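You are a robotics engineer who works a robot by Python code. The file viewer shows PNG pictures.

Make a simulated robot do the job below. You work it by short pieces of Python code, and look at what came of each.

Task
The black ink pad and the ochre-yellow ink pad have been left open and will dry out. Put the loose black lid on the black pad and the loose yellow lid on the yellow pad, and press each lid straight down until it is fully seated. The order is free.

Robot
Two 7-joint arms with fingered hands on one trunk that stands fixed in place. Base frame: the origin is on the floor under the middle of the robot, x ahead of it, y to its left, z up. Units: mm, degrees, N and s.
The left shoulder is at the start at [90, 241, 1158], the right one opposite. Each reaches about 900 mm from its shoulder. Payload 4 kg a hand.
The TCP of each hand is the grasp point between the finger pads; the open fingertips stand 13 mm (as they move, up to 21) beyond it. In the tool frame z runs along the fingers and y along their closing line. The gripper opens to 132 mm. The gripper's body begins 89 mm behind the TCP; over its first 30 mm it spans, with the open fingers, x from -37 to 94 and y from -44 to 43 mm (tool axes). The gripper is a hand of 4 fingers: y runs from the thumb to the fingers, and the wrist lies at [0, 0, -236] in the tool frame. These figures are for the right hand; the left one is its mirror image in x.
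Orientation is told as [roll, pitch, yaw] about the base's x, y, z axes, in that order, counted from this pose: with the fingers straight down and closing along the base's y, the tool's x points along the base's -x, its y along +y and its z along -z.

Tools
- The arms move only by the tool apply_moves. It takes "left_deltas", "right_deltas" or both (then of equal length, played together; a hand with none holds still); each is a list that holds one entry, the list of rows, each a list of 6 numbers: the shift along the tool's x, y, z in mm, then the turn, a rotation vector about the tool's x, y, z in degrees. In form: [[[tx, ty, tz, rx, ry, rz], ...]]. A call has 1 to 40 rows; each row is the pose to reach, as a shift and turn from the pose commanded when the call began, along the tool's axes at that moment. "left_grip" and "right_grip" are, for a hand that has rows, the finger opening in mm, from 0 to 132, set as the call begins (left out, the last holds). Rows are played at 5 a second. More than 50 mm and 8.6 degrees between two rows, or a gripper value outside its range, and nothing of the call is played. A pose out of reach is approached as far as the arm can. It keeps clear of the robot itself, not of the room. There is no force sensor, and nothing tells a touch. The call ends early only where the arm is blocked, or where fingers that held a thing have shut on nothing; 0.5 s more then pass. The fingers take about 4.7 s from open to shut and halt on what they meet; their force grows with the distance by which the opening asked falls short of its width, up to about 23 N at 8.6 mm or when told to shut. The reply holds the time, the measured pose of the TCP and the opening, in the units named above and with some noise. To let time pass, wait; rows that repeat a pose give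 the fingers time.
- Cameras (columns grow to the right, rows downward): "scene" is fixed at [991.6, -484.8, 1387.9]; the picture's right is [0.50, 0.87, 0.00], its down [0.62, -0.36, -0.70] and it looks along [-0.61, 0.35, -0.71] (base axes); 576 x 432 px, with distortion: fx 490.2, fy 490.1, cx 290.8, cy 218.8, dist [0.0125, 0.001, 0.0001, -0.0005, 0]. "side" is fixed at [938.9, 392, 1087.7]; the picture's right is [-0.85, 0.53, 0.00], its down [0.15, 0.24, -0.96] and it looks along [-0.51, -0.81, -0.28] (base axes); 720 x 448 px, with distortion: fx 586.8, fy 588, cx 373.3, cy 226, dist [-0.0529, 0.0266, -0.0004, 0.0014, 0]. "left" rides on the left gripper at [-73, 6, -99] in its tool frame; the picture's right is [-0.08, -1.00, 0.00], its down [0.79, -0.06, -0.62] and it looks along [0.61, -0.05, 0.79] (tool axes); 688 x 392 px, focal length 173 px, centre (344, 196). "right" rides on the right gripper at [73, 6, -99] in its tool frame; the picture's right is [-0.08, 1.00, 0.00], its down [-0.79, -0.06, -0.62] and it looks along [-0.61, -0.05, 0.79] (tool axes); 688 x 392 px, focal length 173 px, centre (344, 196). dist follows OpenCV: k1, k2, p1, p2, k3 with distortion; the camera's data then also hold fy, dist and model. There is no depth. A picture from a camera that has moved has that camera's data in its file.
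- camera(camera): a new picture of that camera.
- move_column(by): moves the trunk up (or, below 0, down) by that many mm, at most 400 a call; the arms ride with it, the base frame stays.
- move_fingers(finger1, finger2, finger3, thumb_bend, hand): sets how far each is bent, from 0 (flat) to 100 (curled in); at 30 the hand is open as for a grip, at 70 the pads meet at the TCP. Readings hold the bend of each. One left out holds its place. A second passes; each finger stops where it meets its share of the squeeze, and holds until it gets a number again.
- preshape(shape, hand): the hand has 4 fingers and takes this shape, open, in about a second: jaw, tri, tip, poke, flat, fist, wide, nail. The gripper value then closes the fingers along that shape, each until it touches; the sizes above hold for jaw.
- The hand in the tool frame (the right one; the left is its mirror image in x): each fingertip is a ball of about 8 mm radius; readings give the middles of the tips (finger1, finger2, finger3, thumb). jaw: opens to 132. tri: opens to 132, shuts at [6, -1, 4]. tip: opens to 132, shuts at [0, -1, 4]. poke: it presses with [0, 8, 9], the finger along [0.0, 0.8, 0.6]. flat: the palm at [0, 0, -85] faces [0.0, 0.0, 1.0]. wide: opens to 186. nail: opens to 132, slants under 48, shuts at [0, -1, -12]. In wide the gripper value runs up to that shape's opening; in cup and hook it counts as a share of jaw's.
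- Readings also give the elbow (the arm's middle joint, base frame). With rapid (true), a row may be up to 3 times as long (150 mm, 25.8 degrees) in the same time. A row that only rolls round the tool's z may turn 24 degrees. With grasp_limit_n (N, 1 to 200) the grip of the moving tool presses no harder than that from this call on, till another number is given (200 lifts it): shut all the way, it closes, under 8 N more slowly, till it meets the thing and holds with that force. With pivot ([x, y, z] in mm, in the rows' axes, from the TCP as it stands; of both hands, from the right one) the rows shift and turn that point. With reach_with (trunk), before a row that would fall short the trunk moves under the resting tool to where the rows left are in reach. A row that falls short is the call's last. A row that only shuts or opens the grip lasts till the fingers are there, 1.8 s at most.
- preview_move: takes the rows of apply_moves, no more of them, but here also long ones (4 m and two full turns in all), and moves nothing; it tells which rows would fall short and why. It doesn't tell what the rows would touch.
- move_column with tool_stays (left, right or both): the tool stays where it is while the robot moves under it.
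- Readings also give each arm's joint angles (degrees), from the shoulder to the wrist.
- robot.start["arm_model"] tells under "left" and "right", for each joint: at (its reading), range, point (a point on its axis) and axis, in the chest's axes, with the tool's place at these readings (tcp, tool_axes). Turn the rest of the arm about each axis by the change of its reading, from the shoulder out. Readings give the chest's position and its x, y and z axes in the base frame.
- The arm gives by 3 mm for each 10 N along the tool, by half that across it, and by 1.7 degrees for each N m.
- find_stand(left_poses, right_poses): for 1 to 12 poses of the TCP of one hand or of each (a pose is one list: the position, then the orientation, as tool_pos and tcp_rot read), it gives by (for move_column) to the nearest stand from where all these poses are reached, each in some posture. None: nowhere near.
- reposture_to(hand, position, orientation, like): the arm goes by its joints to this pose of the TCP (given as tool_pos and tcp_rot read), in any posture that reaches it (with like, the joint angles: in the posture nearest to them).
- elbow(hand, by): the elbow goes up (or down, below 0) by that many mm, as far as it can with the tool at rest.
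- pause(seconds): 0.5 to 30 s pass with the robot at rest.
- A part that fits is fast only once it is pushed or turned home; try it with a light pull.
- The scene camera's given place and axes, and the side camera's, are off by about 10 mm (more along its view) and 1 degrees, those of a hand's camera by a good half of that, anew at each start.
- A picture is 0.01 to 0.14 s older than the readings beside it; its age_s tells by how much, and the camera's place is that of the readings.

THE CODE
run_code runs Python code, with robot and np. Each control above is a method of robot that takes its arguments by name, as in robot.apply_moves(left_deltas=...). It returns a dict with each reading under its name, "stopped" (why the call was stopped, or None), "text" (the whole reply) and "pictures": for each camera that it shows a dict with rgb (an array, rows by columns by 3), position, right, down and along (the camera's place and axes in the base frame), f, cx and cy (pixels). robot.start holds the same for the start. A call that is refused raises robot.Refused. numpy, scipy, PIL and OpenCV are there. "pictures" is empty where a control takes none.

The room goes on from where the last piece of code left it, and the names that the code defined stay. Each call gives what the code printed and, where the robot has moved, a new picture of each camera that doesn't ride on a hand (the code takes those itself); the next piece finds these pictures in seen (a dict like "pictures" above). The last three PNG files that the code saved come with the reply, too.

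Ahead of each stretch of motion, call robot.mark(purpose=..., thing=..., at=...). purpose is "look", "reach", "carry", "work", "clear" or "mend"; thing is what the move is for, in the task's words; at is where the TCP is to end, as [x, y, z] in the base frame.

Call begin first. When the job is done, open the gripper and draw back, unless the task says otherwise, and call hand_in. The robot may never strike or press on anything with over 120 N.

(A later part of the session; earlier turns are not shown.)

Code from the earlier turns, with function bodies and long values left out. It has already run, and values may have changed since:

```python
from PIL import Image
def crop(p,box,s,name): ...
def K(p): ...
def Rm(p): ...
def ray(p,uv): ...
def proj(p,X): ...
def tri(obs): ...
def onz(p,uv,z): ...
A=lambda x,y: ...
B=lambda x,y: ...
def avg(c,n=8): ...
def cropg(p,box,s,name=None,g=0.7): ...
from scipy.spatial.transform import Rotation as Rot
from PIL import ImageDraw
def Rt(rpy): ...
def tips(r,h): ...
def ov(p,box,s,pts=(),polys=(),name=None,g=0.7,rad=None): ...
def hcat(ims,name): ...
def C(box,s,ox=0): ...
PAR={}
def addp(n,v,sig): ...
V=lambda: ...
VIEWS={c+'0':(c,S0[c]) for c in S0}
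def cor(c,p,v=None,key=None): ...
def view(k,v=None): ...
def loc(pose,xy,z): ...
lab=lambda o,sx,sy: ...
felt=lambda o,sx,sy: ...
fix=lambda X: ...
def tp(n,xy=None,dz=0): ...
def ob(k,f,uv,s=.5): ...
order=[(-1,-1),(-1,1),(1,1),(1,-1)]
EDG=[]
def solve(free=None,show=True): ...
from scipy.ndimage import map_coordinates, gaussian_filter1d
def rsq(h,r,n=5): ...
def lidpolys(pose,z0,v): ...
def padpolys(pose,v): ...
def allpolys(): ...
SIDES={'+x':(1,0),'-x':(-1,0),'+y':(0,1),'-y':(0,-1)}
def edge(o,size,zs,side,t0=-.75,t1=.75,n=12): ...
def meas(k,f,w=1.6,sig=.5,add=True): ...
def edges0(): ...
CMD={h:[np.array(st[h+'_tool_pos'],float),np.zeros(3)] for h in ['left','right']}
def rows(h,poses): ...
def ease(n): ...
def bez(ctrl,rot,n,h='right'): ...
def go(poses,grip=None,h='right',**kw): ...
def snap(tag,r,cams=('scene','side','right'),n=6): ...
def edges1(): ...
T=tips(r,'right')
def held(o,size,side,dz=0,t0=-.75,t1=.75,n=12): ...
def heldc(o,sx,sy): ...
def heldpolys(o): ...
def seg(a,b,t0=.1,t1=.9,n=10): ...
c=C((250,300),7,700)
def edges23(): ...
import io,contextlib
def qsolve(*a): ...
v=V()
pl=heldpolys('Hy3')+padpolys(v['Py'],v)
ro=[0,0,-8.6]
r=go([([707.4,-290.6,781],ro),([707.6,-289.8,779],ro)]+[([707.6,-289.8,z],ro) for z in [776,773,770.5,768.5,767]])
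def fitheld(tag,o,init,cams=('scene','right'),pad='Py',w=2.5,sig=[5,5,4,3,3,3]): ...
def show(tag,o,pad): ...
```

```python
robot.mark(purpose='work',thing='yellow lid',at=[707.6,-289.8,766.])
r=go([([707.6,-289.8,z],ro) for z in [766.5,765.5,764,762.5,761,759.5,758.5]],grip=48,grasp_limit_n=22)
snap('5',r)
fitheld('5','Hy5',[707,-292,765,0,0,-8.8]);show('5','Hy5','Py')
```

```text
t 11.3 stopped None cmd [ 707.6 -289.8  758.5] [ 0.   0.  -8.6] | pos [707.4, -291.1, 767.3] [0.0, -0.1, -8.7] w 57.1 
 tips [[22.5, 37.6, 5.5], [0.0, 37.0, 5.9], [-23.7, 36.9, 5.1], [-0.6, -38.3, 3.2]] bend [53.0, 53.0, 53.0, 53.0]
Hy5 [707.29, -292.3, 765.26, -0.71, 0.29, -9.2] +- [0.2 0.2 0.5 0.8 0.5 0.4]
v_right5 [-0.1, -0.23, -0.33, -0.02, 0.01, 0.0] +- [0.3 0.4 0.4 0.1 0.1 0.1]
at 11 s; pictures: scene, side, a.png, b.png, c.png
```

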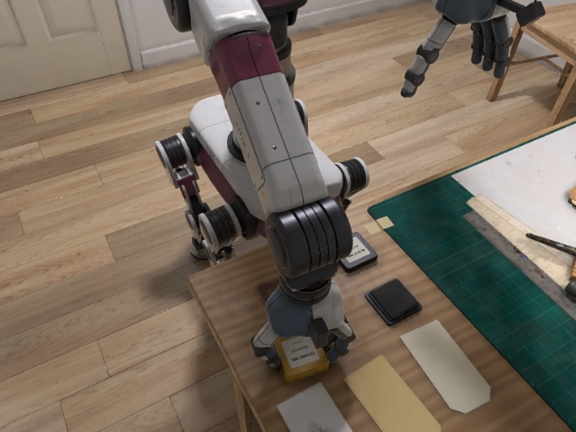

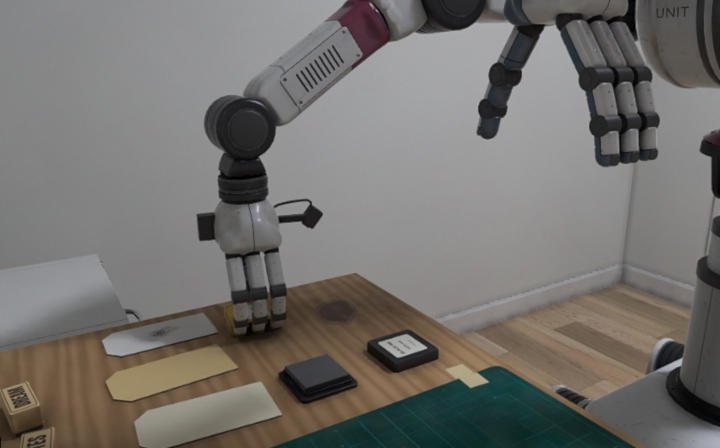

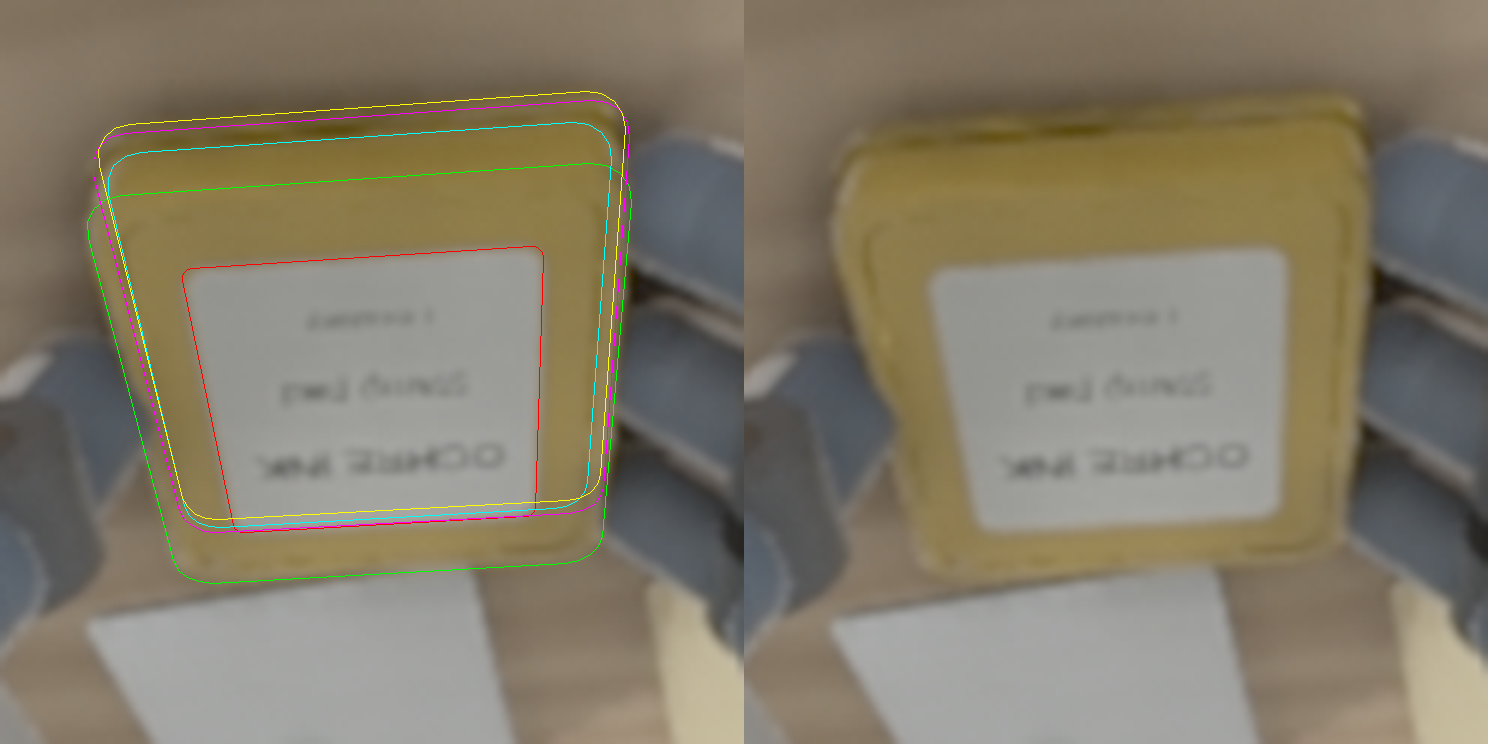

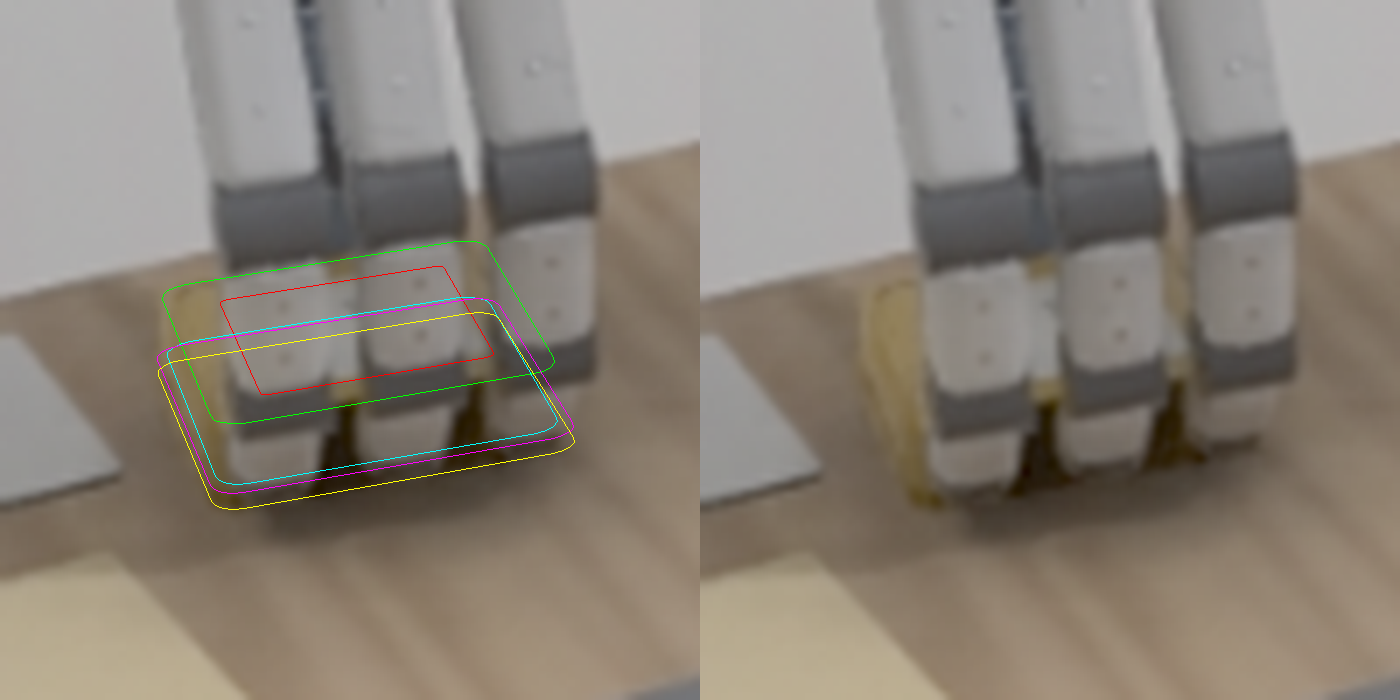

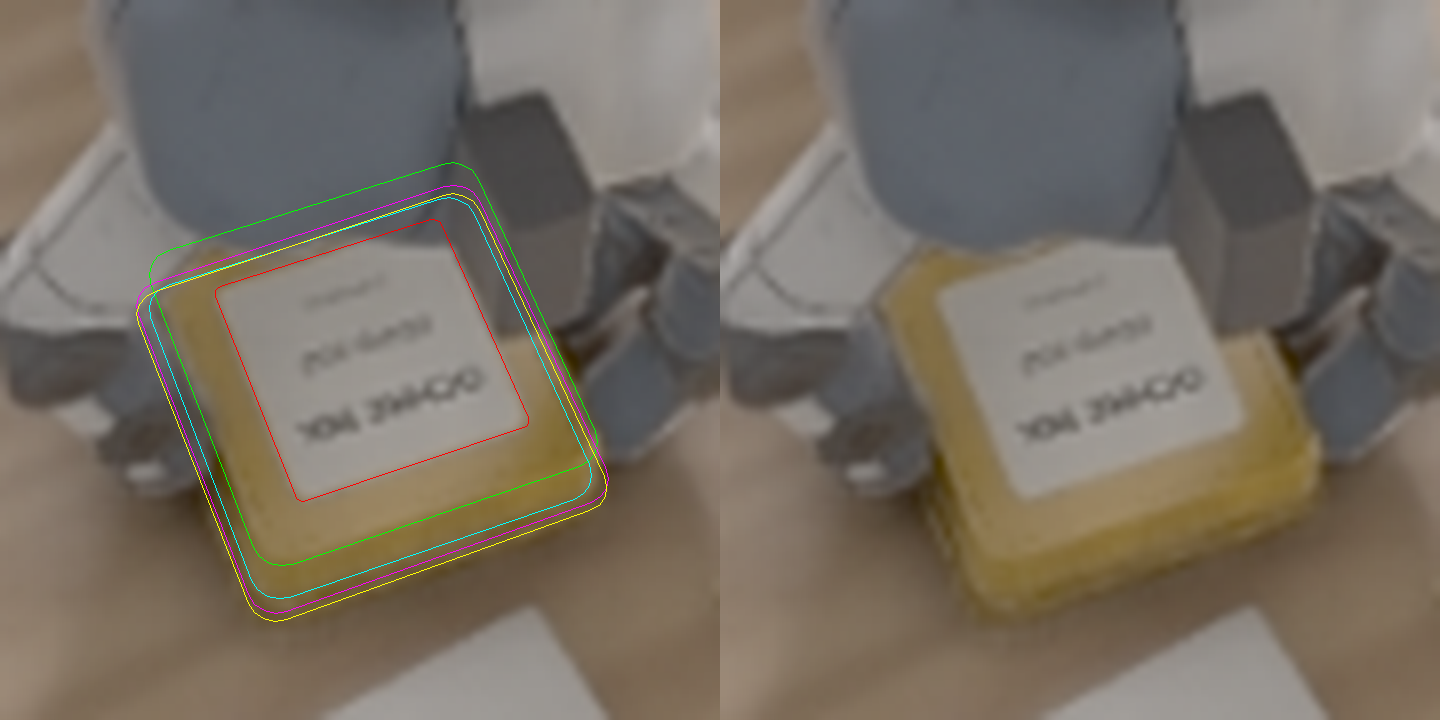

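```python
def rect(cam,pose,side,half,z0=746,z1=772,s=16,hw=38,g=.5):
    d=np.array(SIDES[side],float);t=np.array([abs(d[1]),abs(d[0])])
    a=np.arange(-hw,hw,1/s);zs=np.arange(z1,z0,-1/s)
    X=np.concatenate([loc(pose,d*half+a[:,None]*t,z) for z in zs]);uv=proj(cam,X)
    im=np.stack([map_coordinates(cam['img'][...,c],[uv[:,1],uv[:,0]],order=3) for c in range(3)],-1).reshape(len(zs),len(a),3)
    raw=im.copy();im=Image.fromarray((255*(im.clip(0,255)/160)**g).clip(0,255).astype(np.uint8));dr=ImageDraw.Draw(im)
    for z in range(z0+2,z1,2):
        y=(z1-z)*s;dr.line([(0,y),(25,y)],fill=(255,0,0));dr.line([(im.width/2-10,y),(im.width/2+10,y)],fill=(255,0,0));dr.text((28,y-5),str(z),fill=(255,255,255))
    return im,raw,zs
def vcat(ims,name):
    W=max(i.width for i in ims);H=sum(i.height for i in ims);o=Image.new('RGB',(W,H));y=0
    for i in ims:o.paste(i,(0,y));y+=i.height
    o.save(name)
v=V()
vcat([rect(view('side0'),v['Pb'],'+y',33)[0],rect(view('side0'),v['Pb'],'+y',28)[0]],'a.png')
vcat([rect(view('side0'),v['Lb'],'+y',31.1)[0],rect(view('right2'),v['Py'],'-x',33)[0]],'b.png')
hcat([cropg(view(k),(220,295,250,345),14,g=.5) for k in ['side0','side4','side5']],'c.png')
```

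```text
at 11 s; pictures: a.png, b.png, c.png
```

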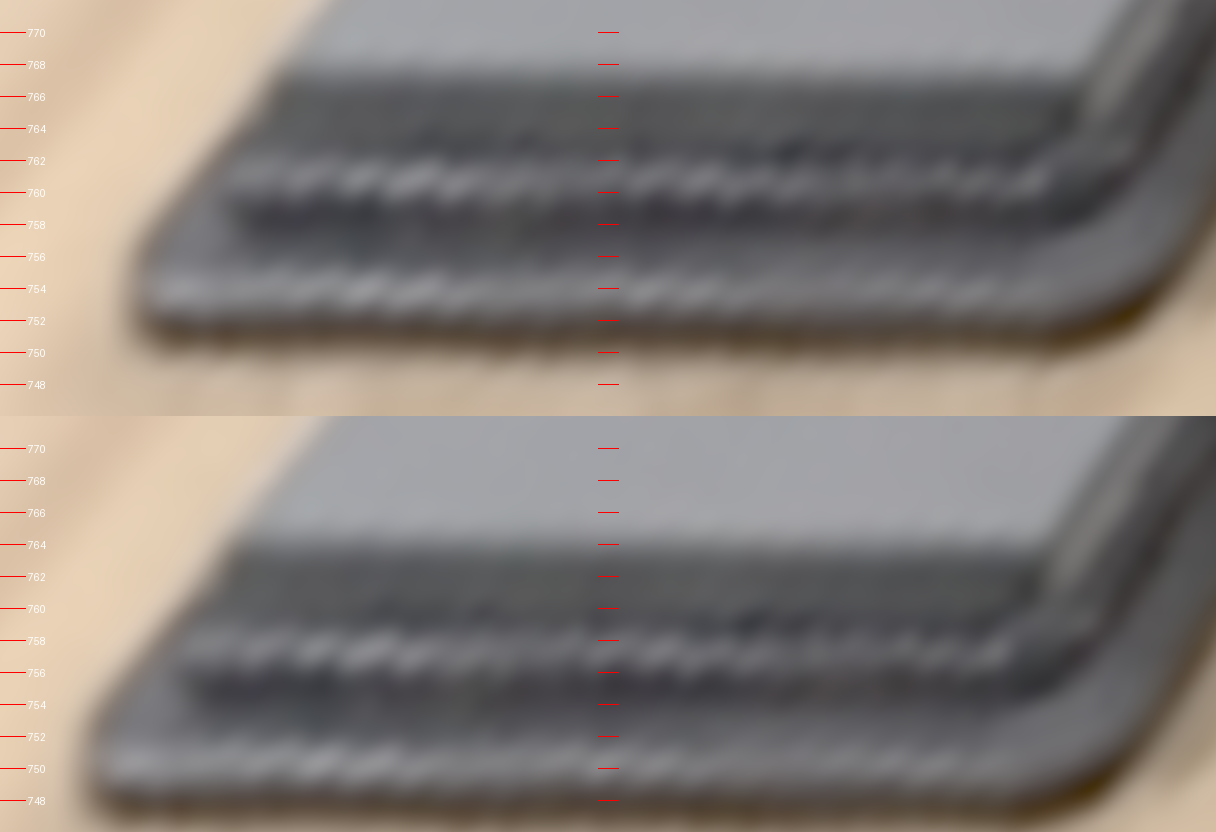

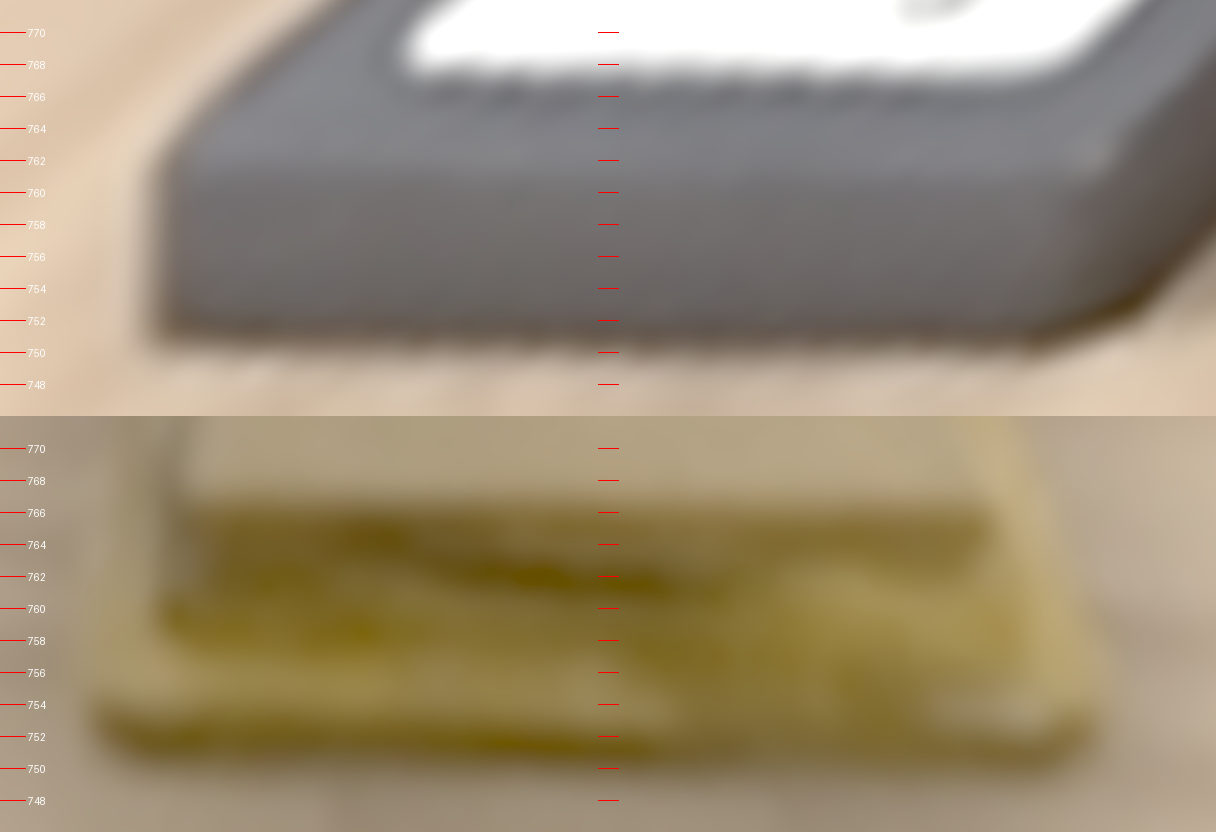

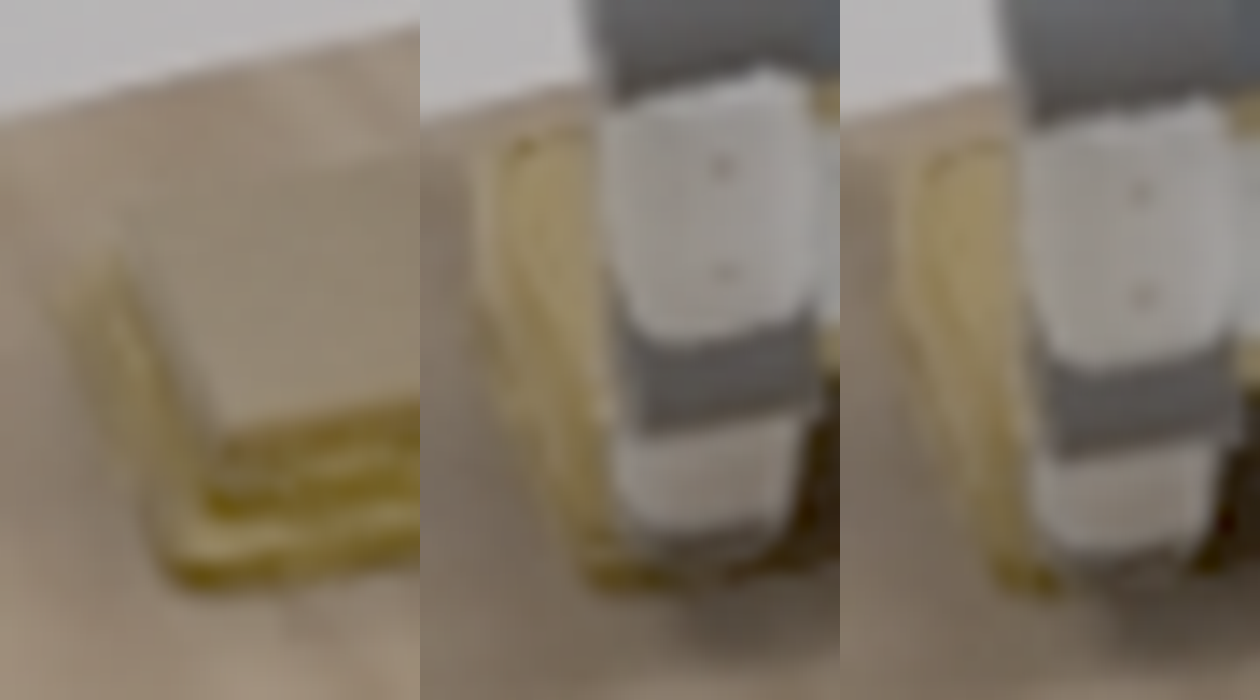

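```python
robot.mark(purpose='work',thing='yellow lid',at=[707.6,-289.8,772.])
r=go(bez([[707.6,-289.8,772]],ro,5))
snap('6',r)
fitheld('6','Hy6',[707,-292,769.5,0,0,-8.8]);show('6','Hy6','Py')
hcat([cropg(view(k),(215,290,295,345),9,g=.5) for k in ['side5','side6']],'b.png')
hcat([cropg(view(k),(290,125,395,185),5,g=.5) for k in ['right4','right5','right6']],'a.png')
hcat([cropg(view(k),(270,330,335,390),8,g=.5) for k in ['scene4','scene5','scene6']],'c.png')
```

```text
t 12.8 stopped None cmd [ 707.6 -289.8  772. ] [ 0.   0.  -8.6] | pos [706.8, -293.5, 774.1] [-0.2, 0.1, -8.7] w 56.8 
 tips [[22.5, 37.6, 5.5], [0.0, 37.0, 5.9], [-23.7, 36.9, 5.1], [-0.6, -38.3, 3.2]] bend [53.0, 53.0, 53.0, 53.0]
Hy6 [707.31, -293.43, 770.68, -0.76, 0.28, -9.2] +- [0.2 0.2 0.5 0.8 0.5 0.4]
v_right6 [0.26, -0.17, -0.34, -0.01, -0.04, -0.01] +- [0.3 0.4 0.4 0.1 0.1 0.1]
at 13 s; pictures: scene, side, b.png, a.png, c.png
```

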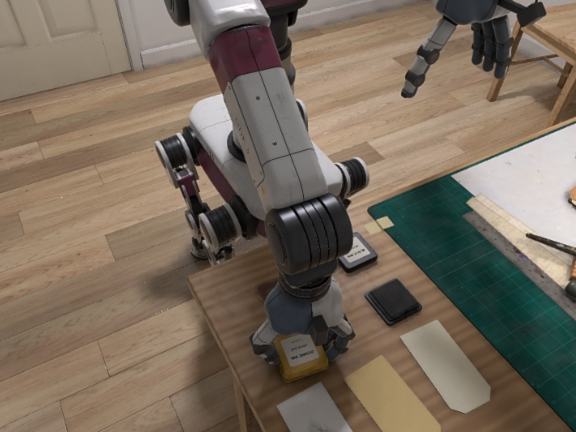

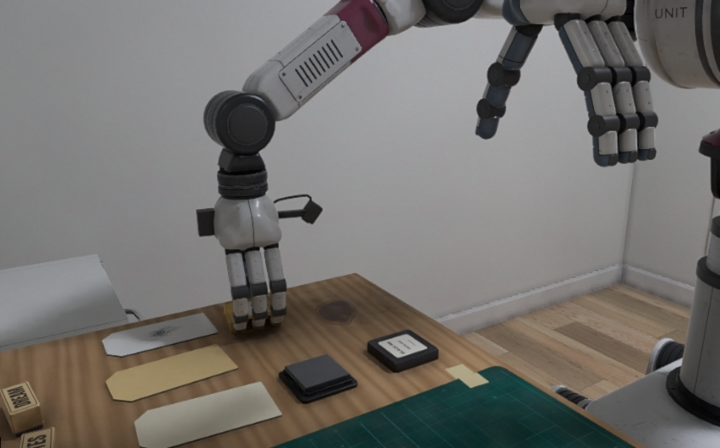

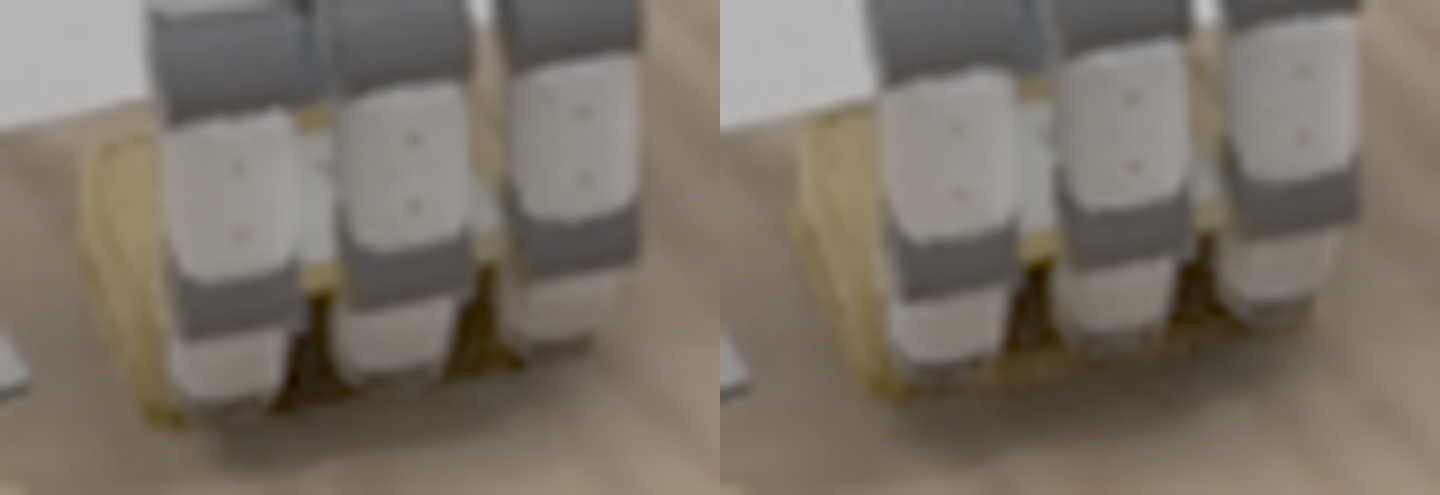

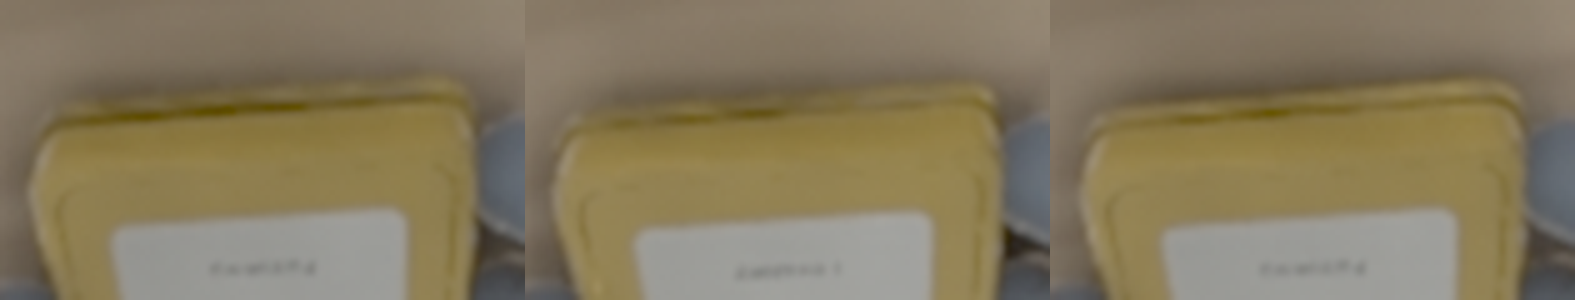

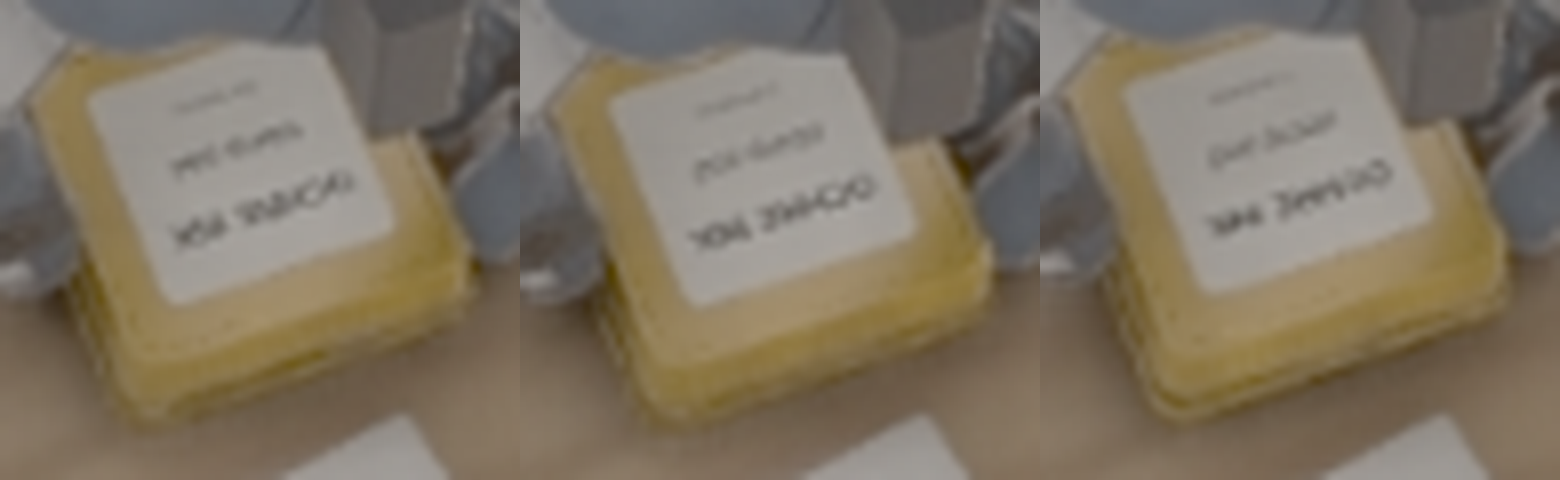

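```python
robot.mark(purpose='carry',thing='yellow pad with its lid',at=[707.6,-289.8,767.])
r=go(bez([[707.6,-289.8,765]],ro,4))
robot.mark(purpose='clear',thing='yellow lid',at=[707.6,-289.8,767.])
r=go([tuple(CMD['right'])],grip=78)
l=V()['Lb']
robot.mark(purpose='reach',thing='black lid',at=[float(l[0]),float(l[1]),763.3])
path=bez([[707.6,-289.8,850],[l[0]+10,l[1]-15,850],[l[0],l[1]+.7,792]],[0,0,0],12)
print(robot.preview_move(right_deltas=[rows('right',path)])['text'])
r=go(path)
snap('7',r)
T=tips(r,'right');v=V()
ov(view('right7'),(190,80,520,330),4,T,lidpolys(v['Lb'],v['zt'][0],v)+padpolys(v['Pb'],v),'d.png',rad=8)
fitheld('7','Hy7',[707.3,-292.5,765.3,0,0,-9.1],cams=('scene','side'))
VR=VIEWS.pop('right7');show('7','Hy7','Py');VIEWS['right7']=VR
```

```text
t 13.7 stopped None cmd [ 707.6 -289.8  765. ] [ 0.   0.  -8.6] | pos [707.8, -290.4, 768.8] [-0.1, 0.0, -8.7] w 56.8 
 tips [[22.5, 37.6, 5.5], [0.0, 37.0, 5.9], [-23.7, 36.9, 5.1], [-0.6, -38.3, 3.2]] bend [53.0, 53.0, 53.0, 53.0]
t 14.9 stopped None cmd [ 707.6 -289.8  765. ] [ 0.   0.  -8.6] | pos [708.9, -291.5, 765.6] [-0.2, 0.1, -8.7] w 76.2 
 tips [[23.1, 46.9, 5.0], [-0.4, 47.3, 4.4], [-22.8, 47.3, 4.9], [-0.2, -49.7, 3.9]] bend [47.0, 47.0, 47.0, 47.0]
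every row is in reach
right fingertips at the last pose, as now bent (base frame): [[566.0, -74.0, 787.0], [589.0, -74.0, 787.0], [612.0, -74.0, 787.0], [589.0, -170.0, 788.0]]
t 17.8 stopped None cmd [ 588.6 -120.1  792. ] [0. 0. 0.] | pos [589.6, -121.0, 792.1] [0.0, 0.0, -0.3] w 76.3 
 tips [[23.1, 46.9, 5.0], [-0.4, 47.3, 4.4], [-22.8, 47.3, 4.9], [0.0, -49.5, 2.6]] bend [47.0, 47.0, 47.0, 47.0]
Hy7 [707.85, -292.58, 766.02, -0.26, -0.31, -8.69] +- [0.1 0.1 0.1 0.4 0.5 0.5]
at 18 s; pictures: scene, side, d.png, b.png, c.png
```

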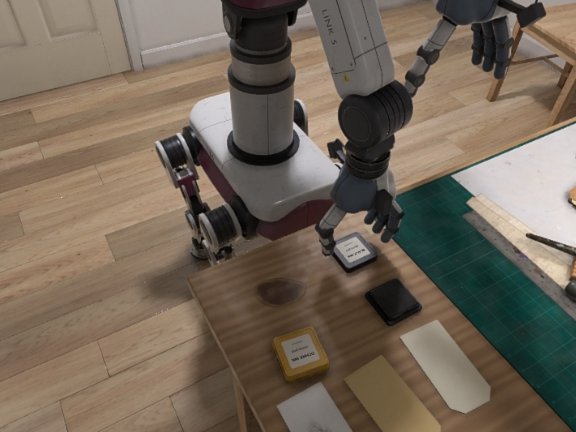

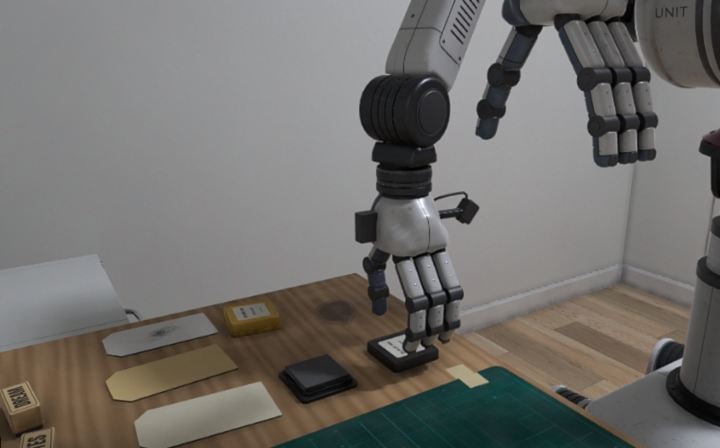

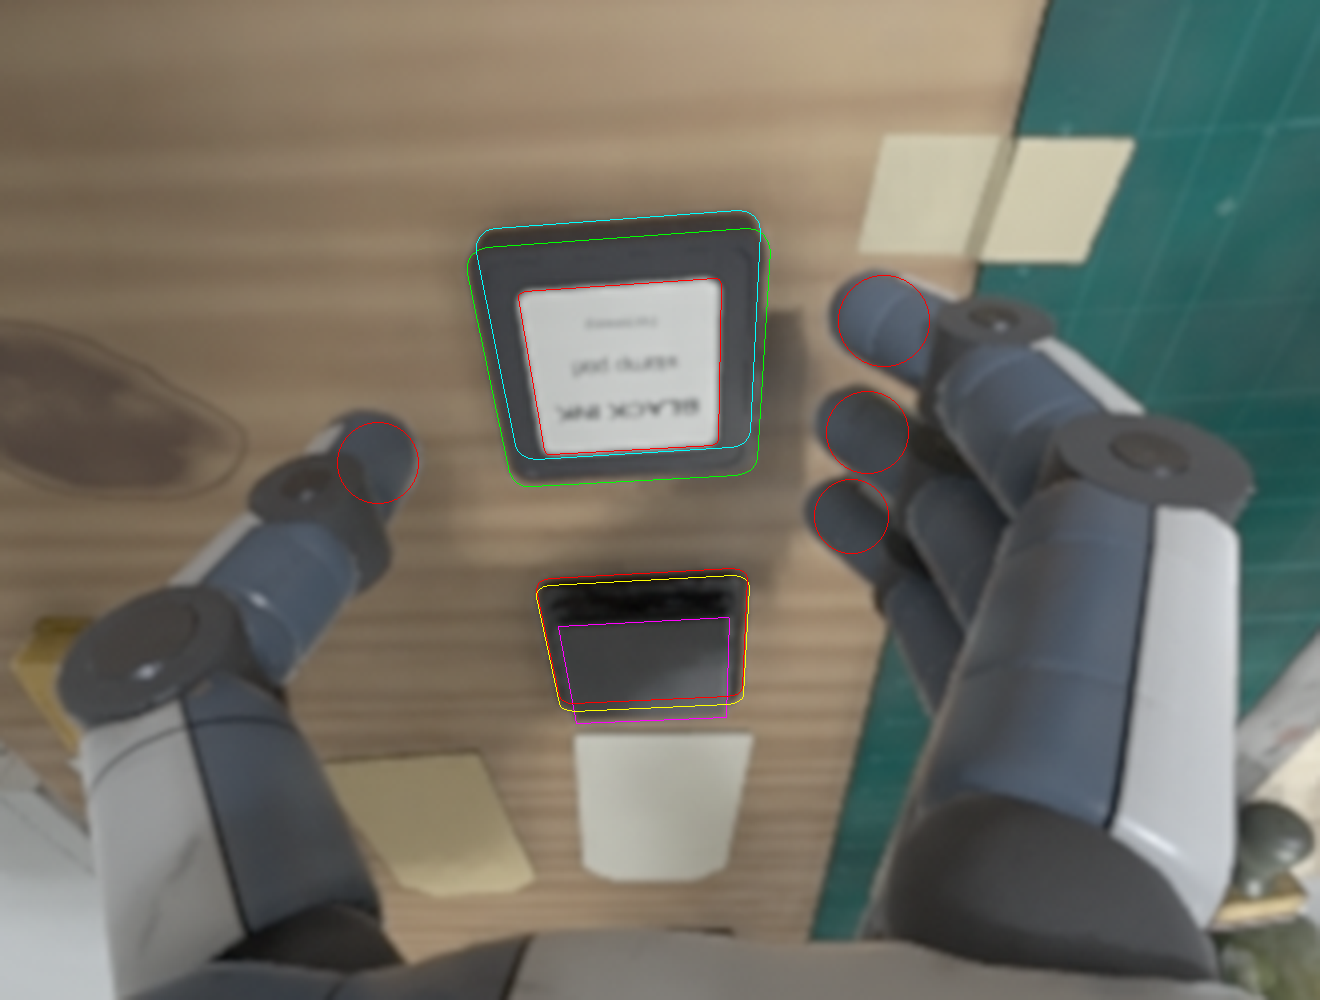

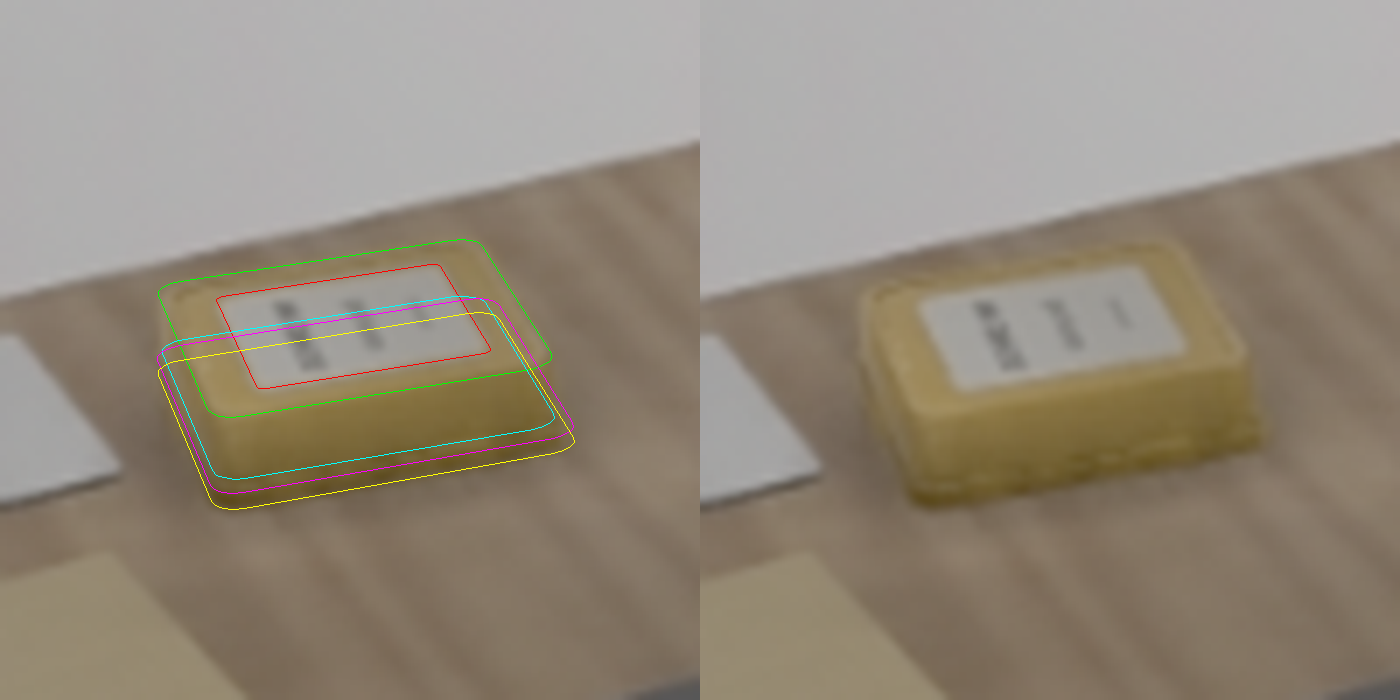

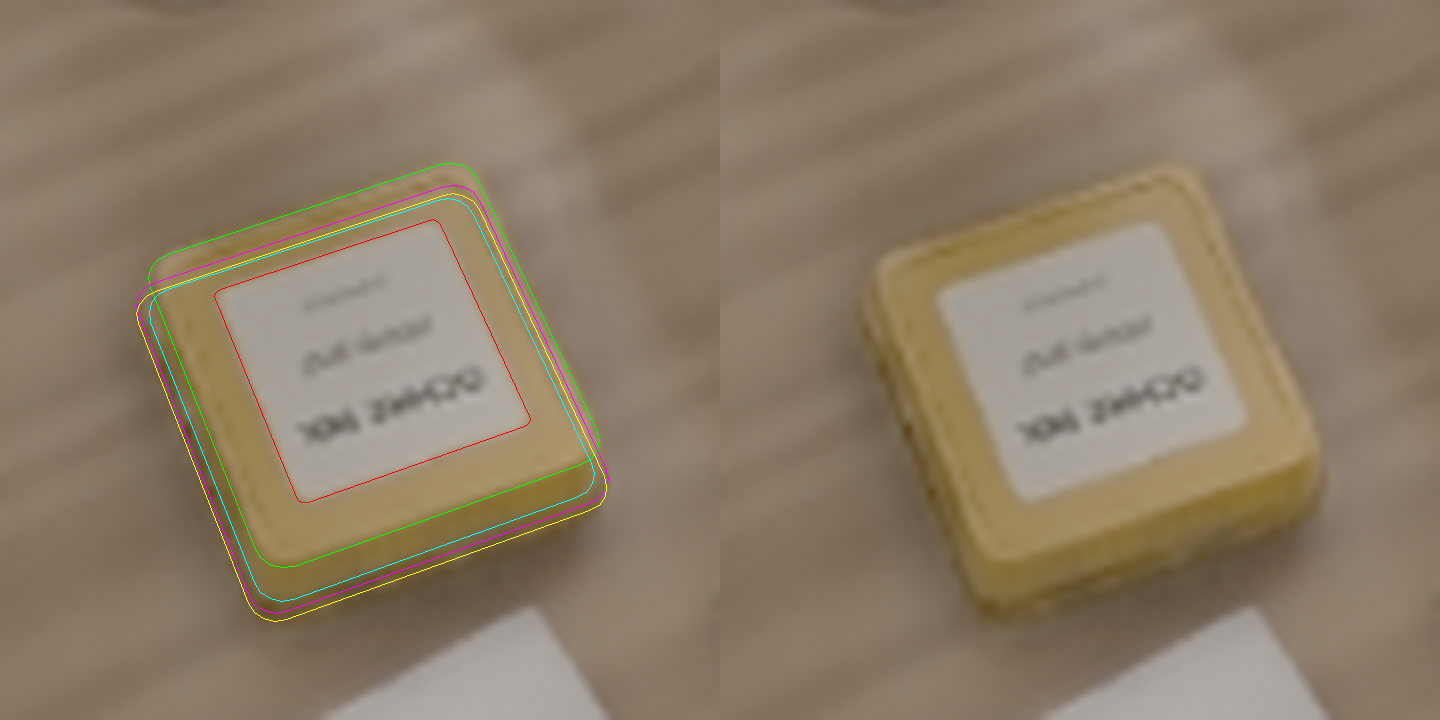

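```python
robot.mark(purpose='reach',thing='black lid',at=[588.6,-120.5,763.2])
r=go(bez([[588.4,-120.1,763.1]],[0,0,0.2],5))
r=go([tuple(CMD['right'])],grip=52,grasp_limit_n=12)
snap('8',r)
fitheld('8','Hb8',[588.6,-121,761.5,0,0,0]);show('8','Hb8','Lb')
```

```text
t 19.2 stopped None cmd [ 588.4 -120.1  763.1] [0.  0.  0.2] | pos [587.6, -121.4, 763.5] [0.2, 0.0, 0.4] w 76.3 
 tips [[23.1, 46.9, 5.0], [-0.4, 47.3, 4.4], [-22.8, 47.3, 4.9], [0.0, -49.5, 2.6]] bend [47.0, 47.0, 47.0, 47.0]
t 20.3 stopped None cmd [ 588.4 -120.1  763.1] [0.  0.  0.2] | pos [588.6, -119.4, 764.0] [0.3, 0.0, 0.4] w 58.3 
 tips [[22.5, 37.6, 5.0], [-0.2, 38.4, 5.0], [-22.9, 38.2, 4.8], [0.0, -37.6, 3.2]] bend [52.0, 52.0, 52.0, 53.0]
Hb8 [588.76, -120.81, 761.77, -0.25, 0.14, 0.65] +- [0.3 0.3 0.4 0.6 0.5 0.4]
v_right8 [0.19, 0.03, -0.16, 0.01, -0.03, 0.0] +- [0.3 0.4 0.3 0.1 0.1 0.1]
at 20 s; pictures: scene, side, a.png, b.png, c.png
```

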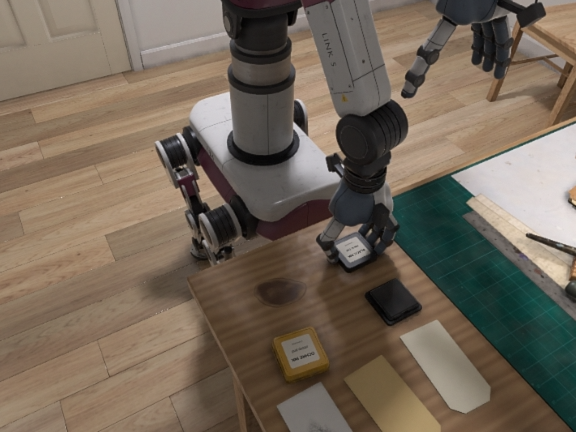

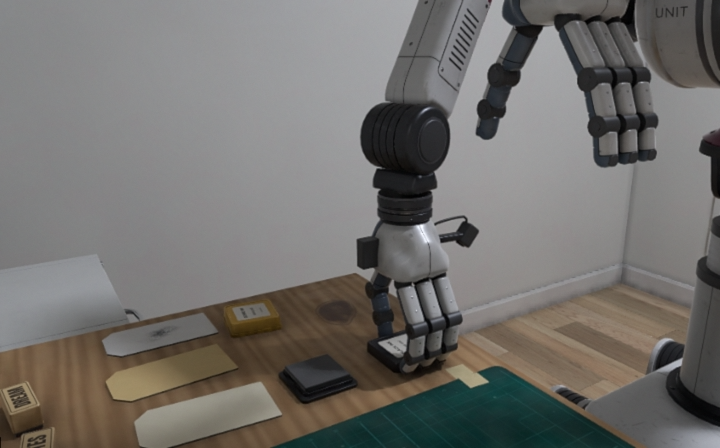

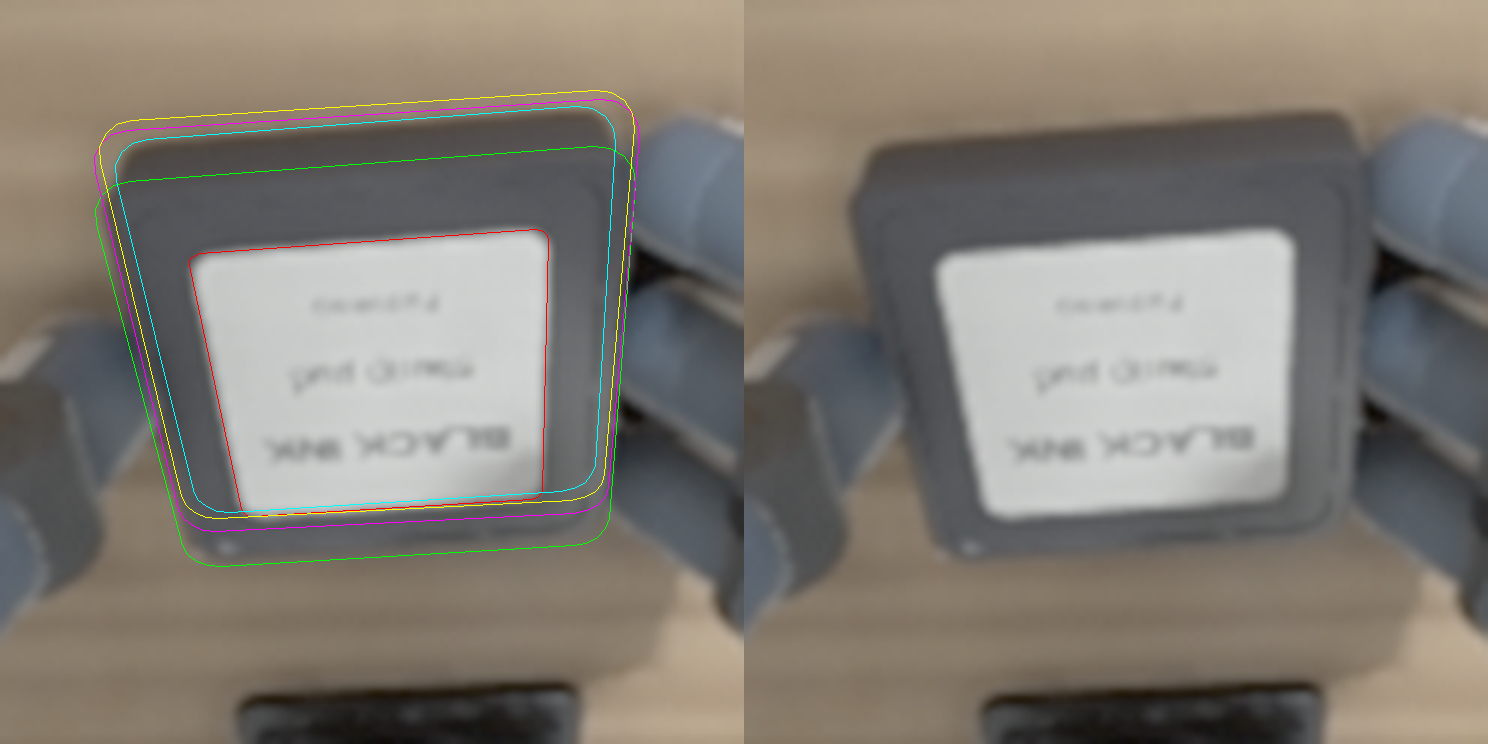

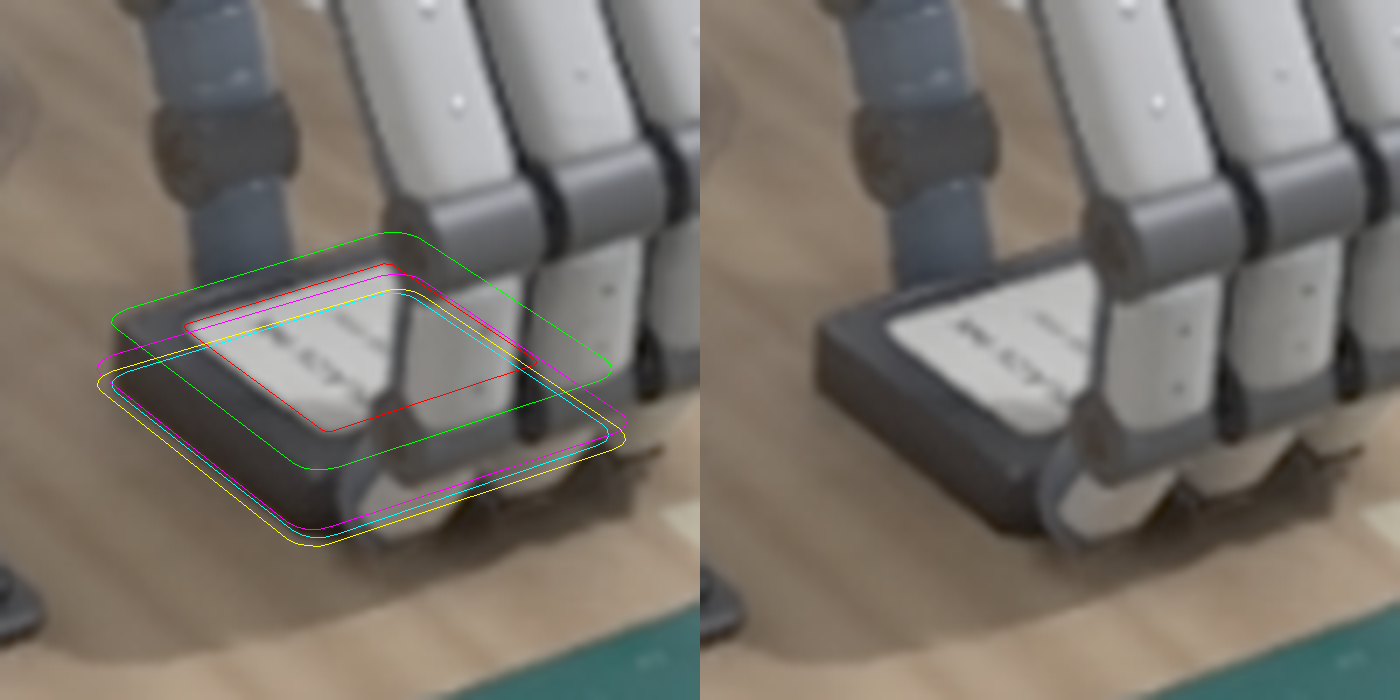

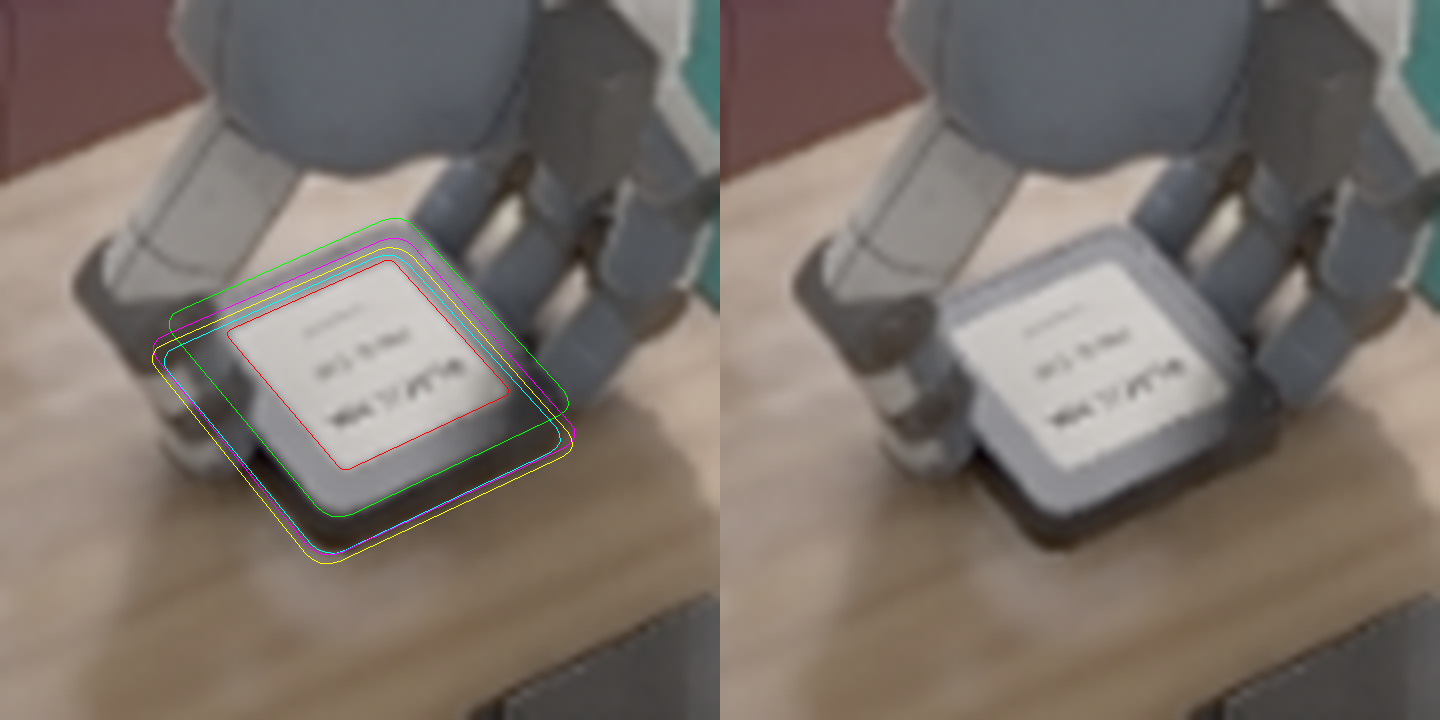

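```python
robot.mark(purpose='carry',thing='black lid',at=[698.5,-119.8,769.])
r=go(bez([[588.4,-120.1,820],[698.5,-119.6,825],[698.5,-119.6,782]],[0,0,0],12))
snap('9',r)
fitheld('9','Hb9',[698.7,-121,779.5,0,0,0.3]);show('9','Hb9','Pb');print(V()['Pb'])
```

```text
t 23.0 stopped None cmd [ 698.5 -119.6  782. ] [0. 0. 0.] | pos [698.0, -121.2, 783.3] [0.0, 0.1, 0.3] w 58.1 
 tips [[23.0, 37.1, 5.5], [-0.2, 38.4, 5.0], [-22.9, 38.2, 4.8], [0.0, -37.6, 3.2]] bend [52.0, 52.0, 52.0, 52.0]
Hb9 [699.48, -121.91, 779.96, -0.63, 0.34, 0.67] +- [0.2 0.3 0.4 0.6 0.5 0.4]
v_right9 [0.62, 0.23, -0.07, 0.03, -0.08, -0.0] +- [0.3 0.4 0.3 0.1 0.1 0.1]
[ 698.7 -121.     0.3]
at 23 s; pictures: scene, side, a.png, b.png, c.png
```

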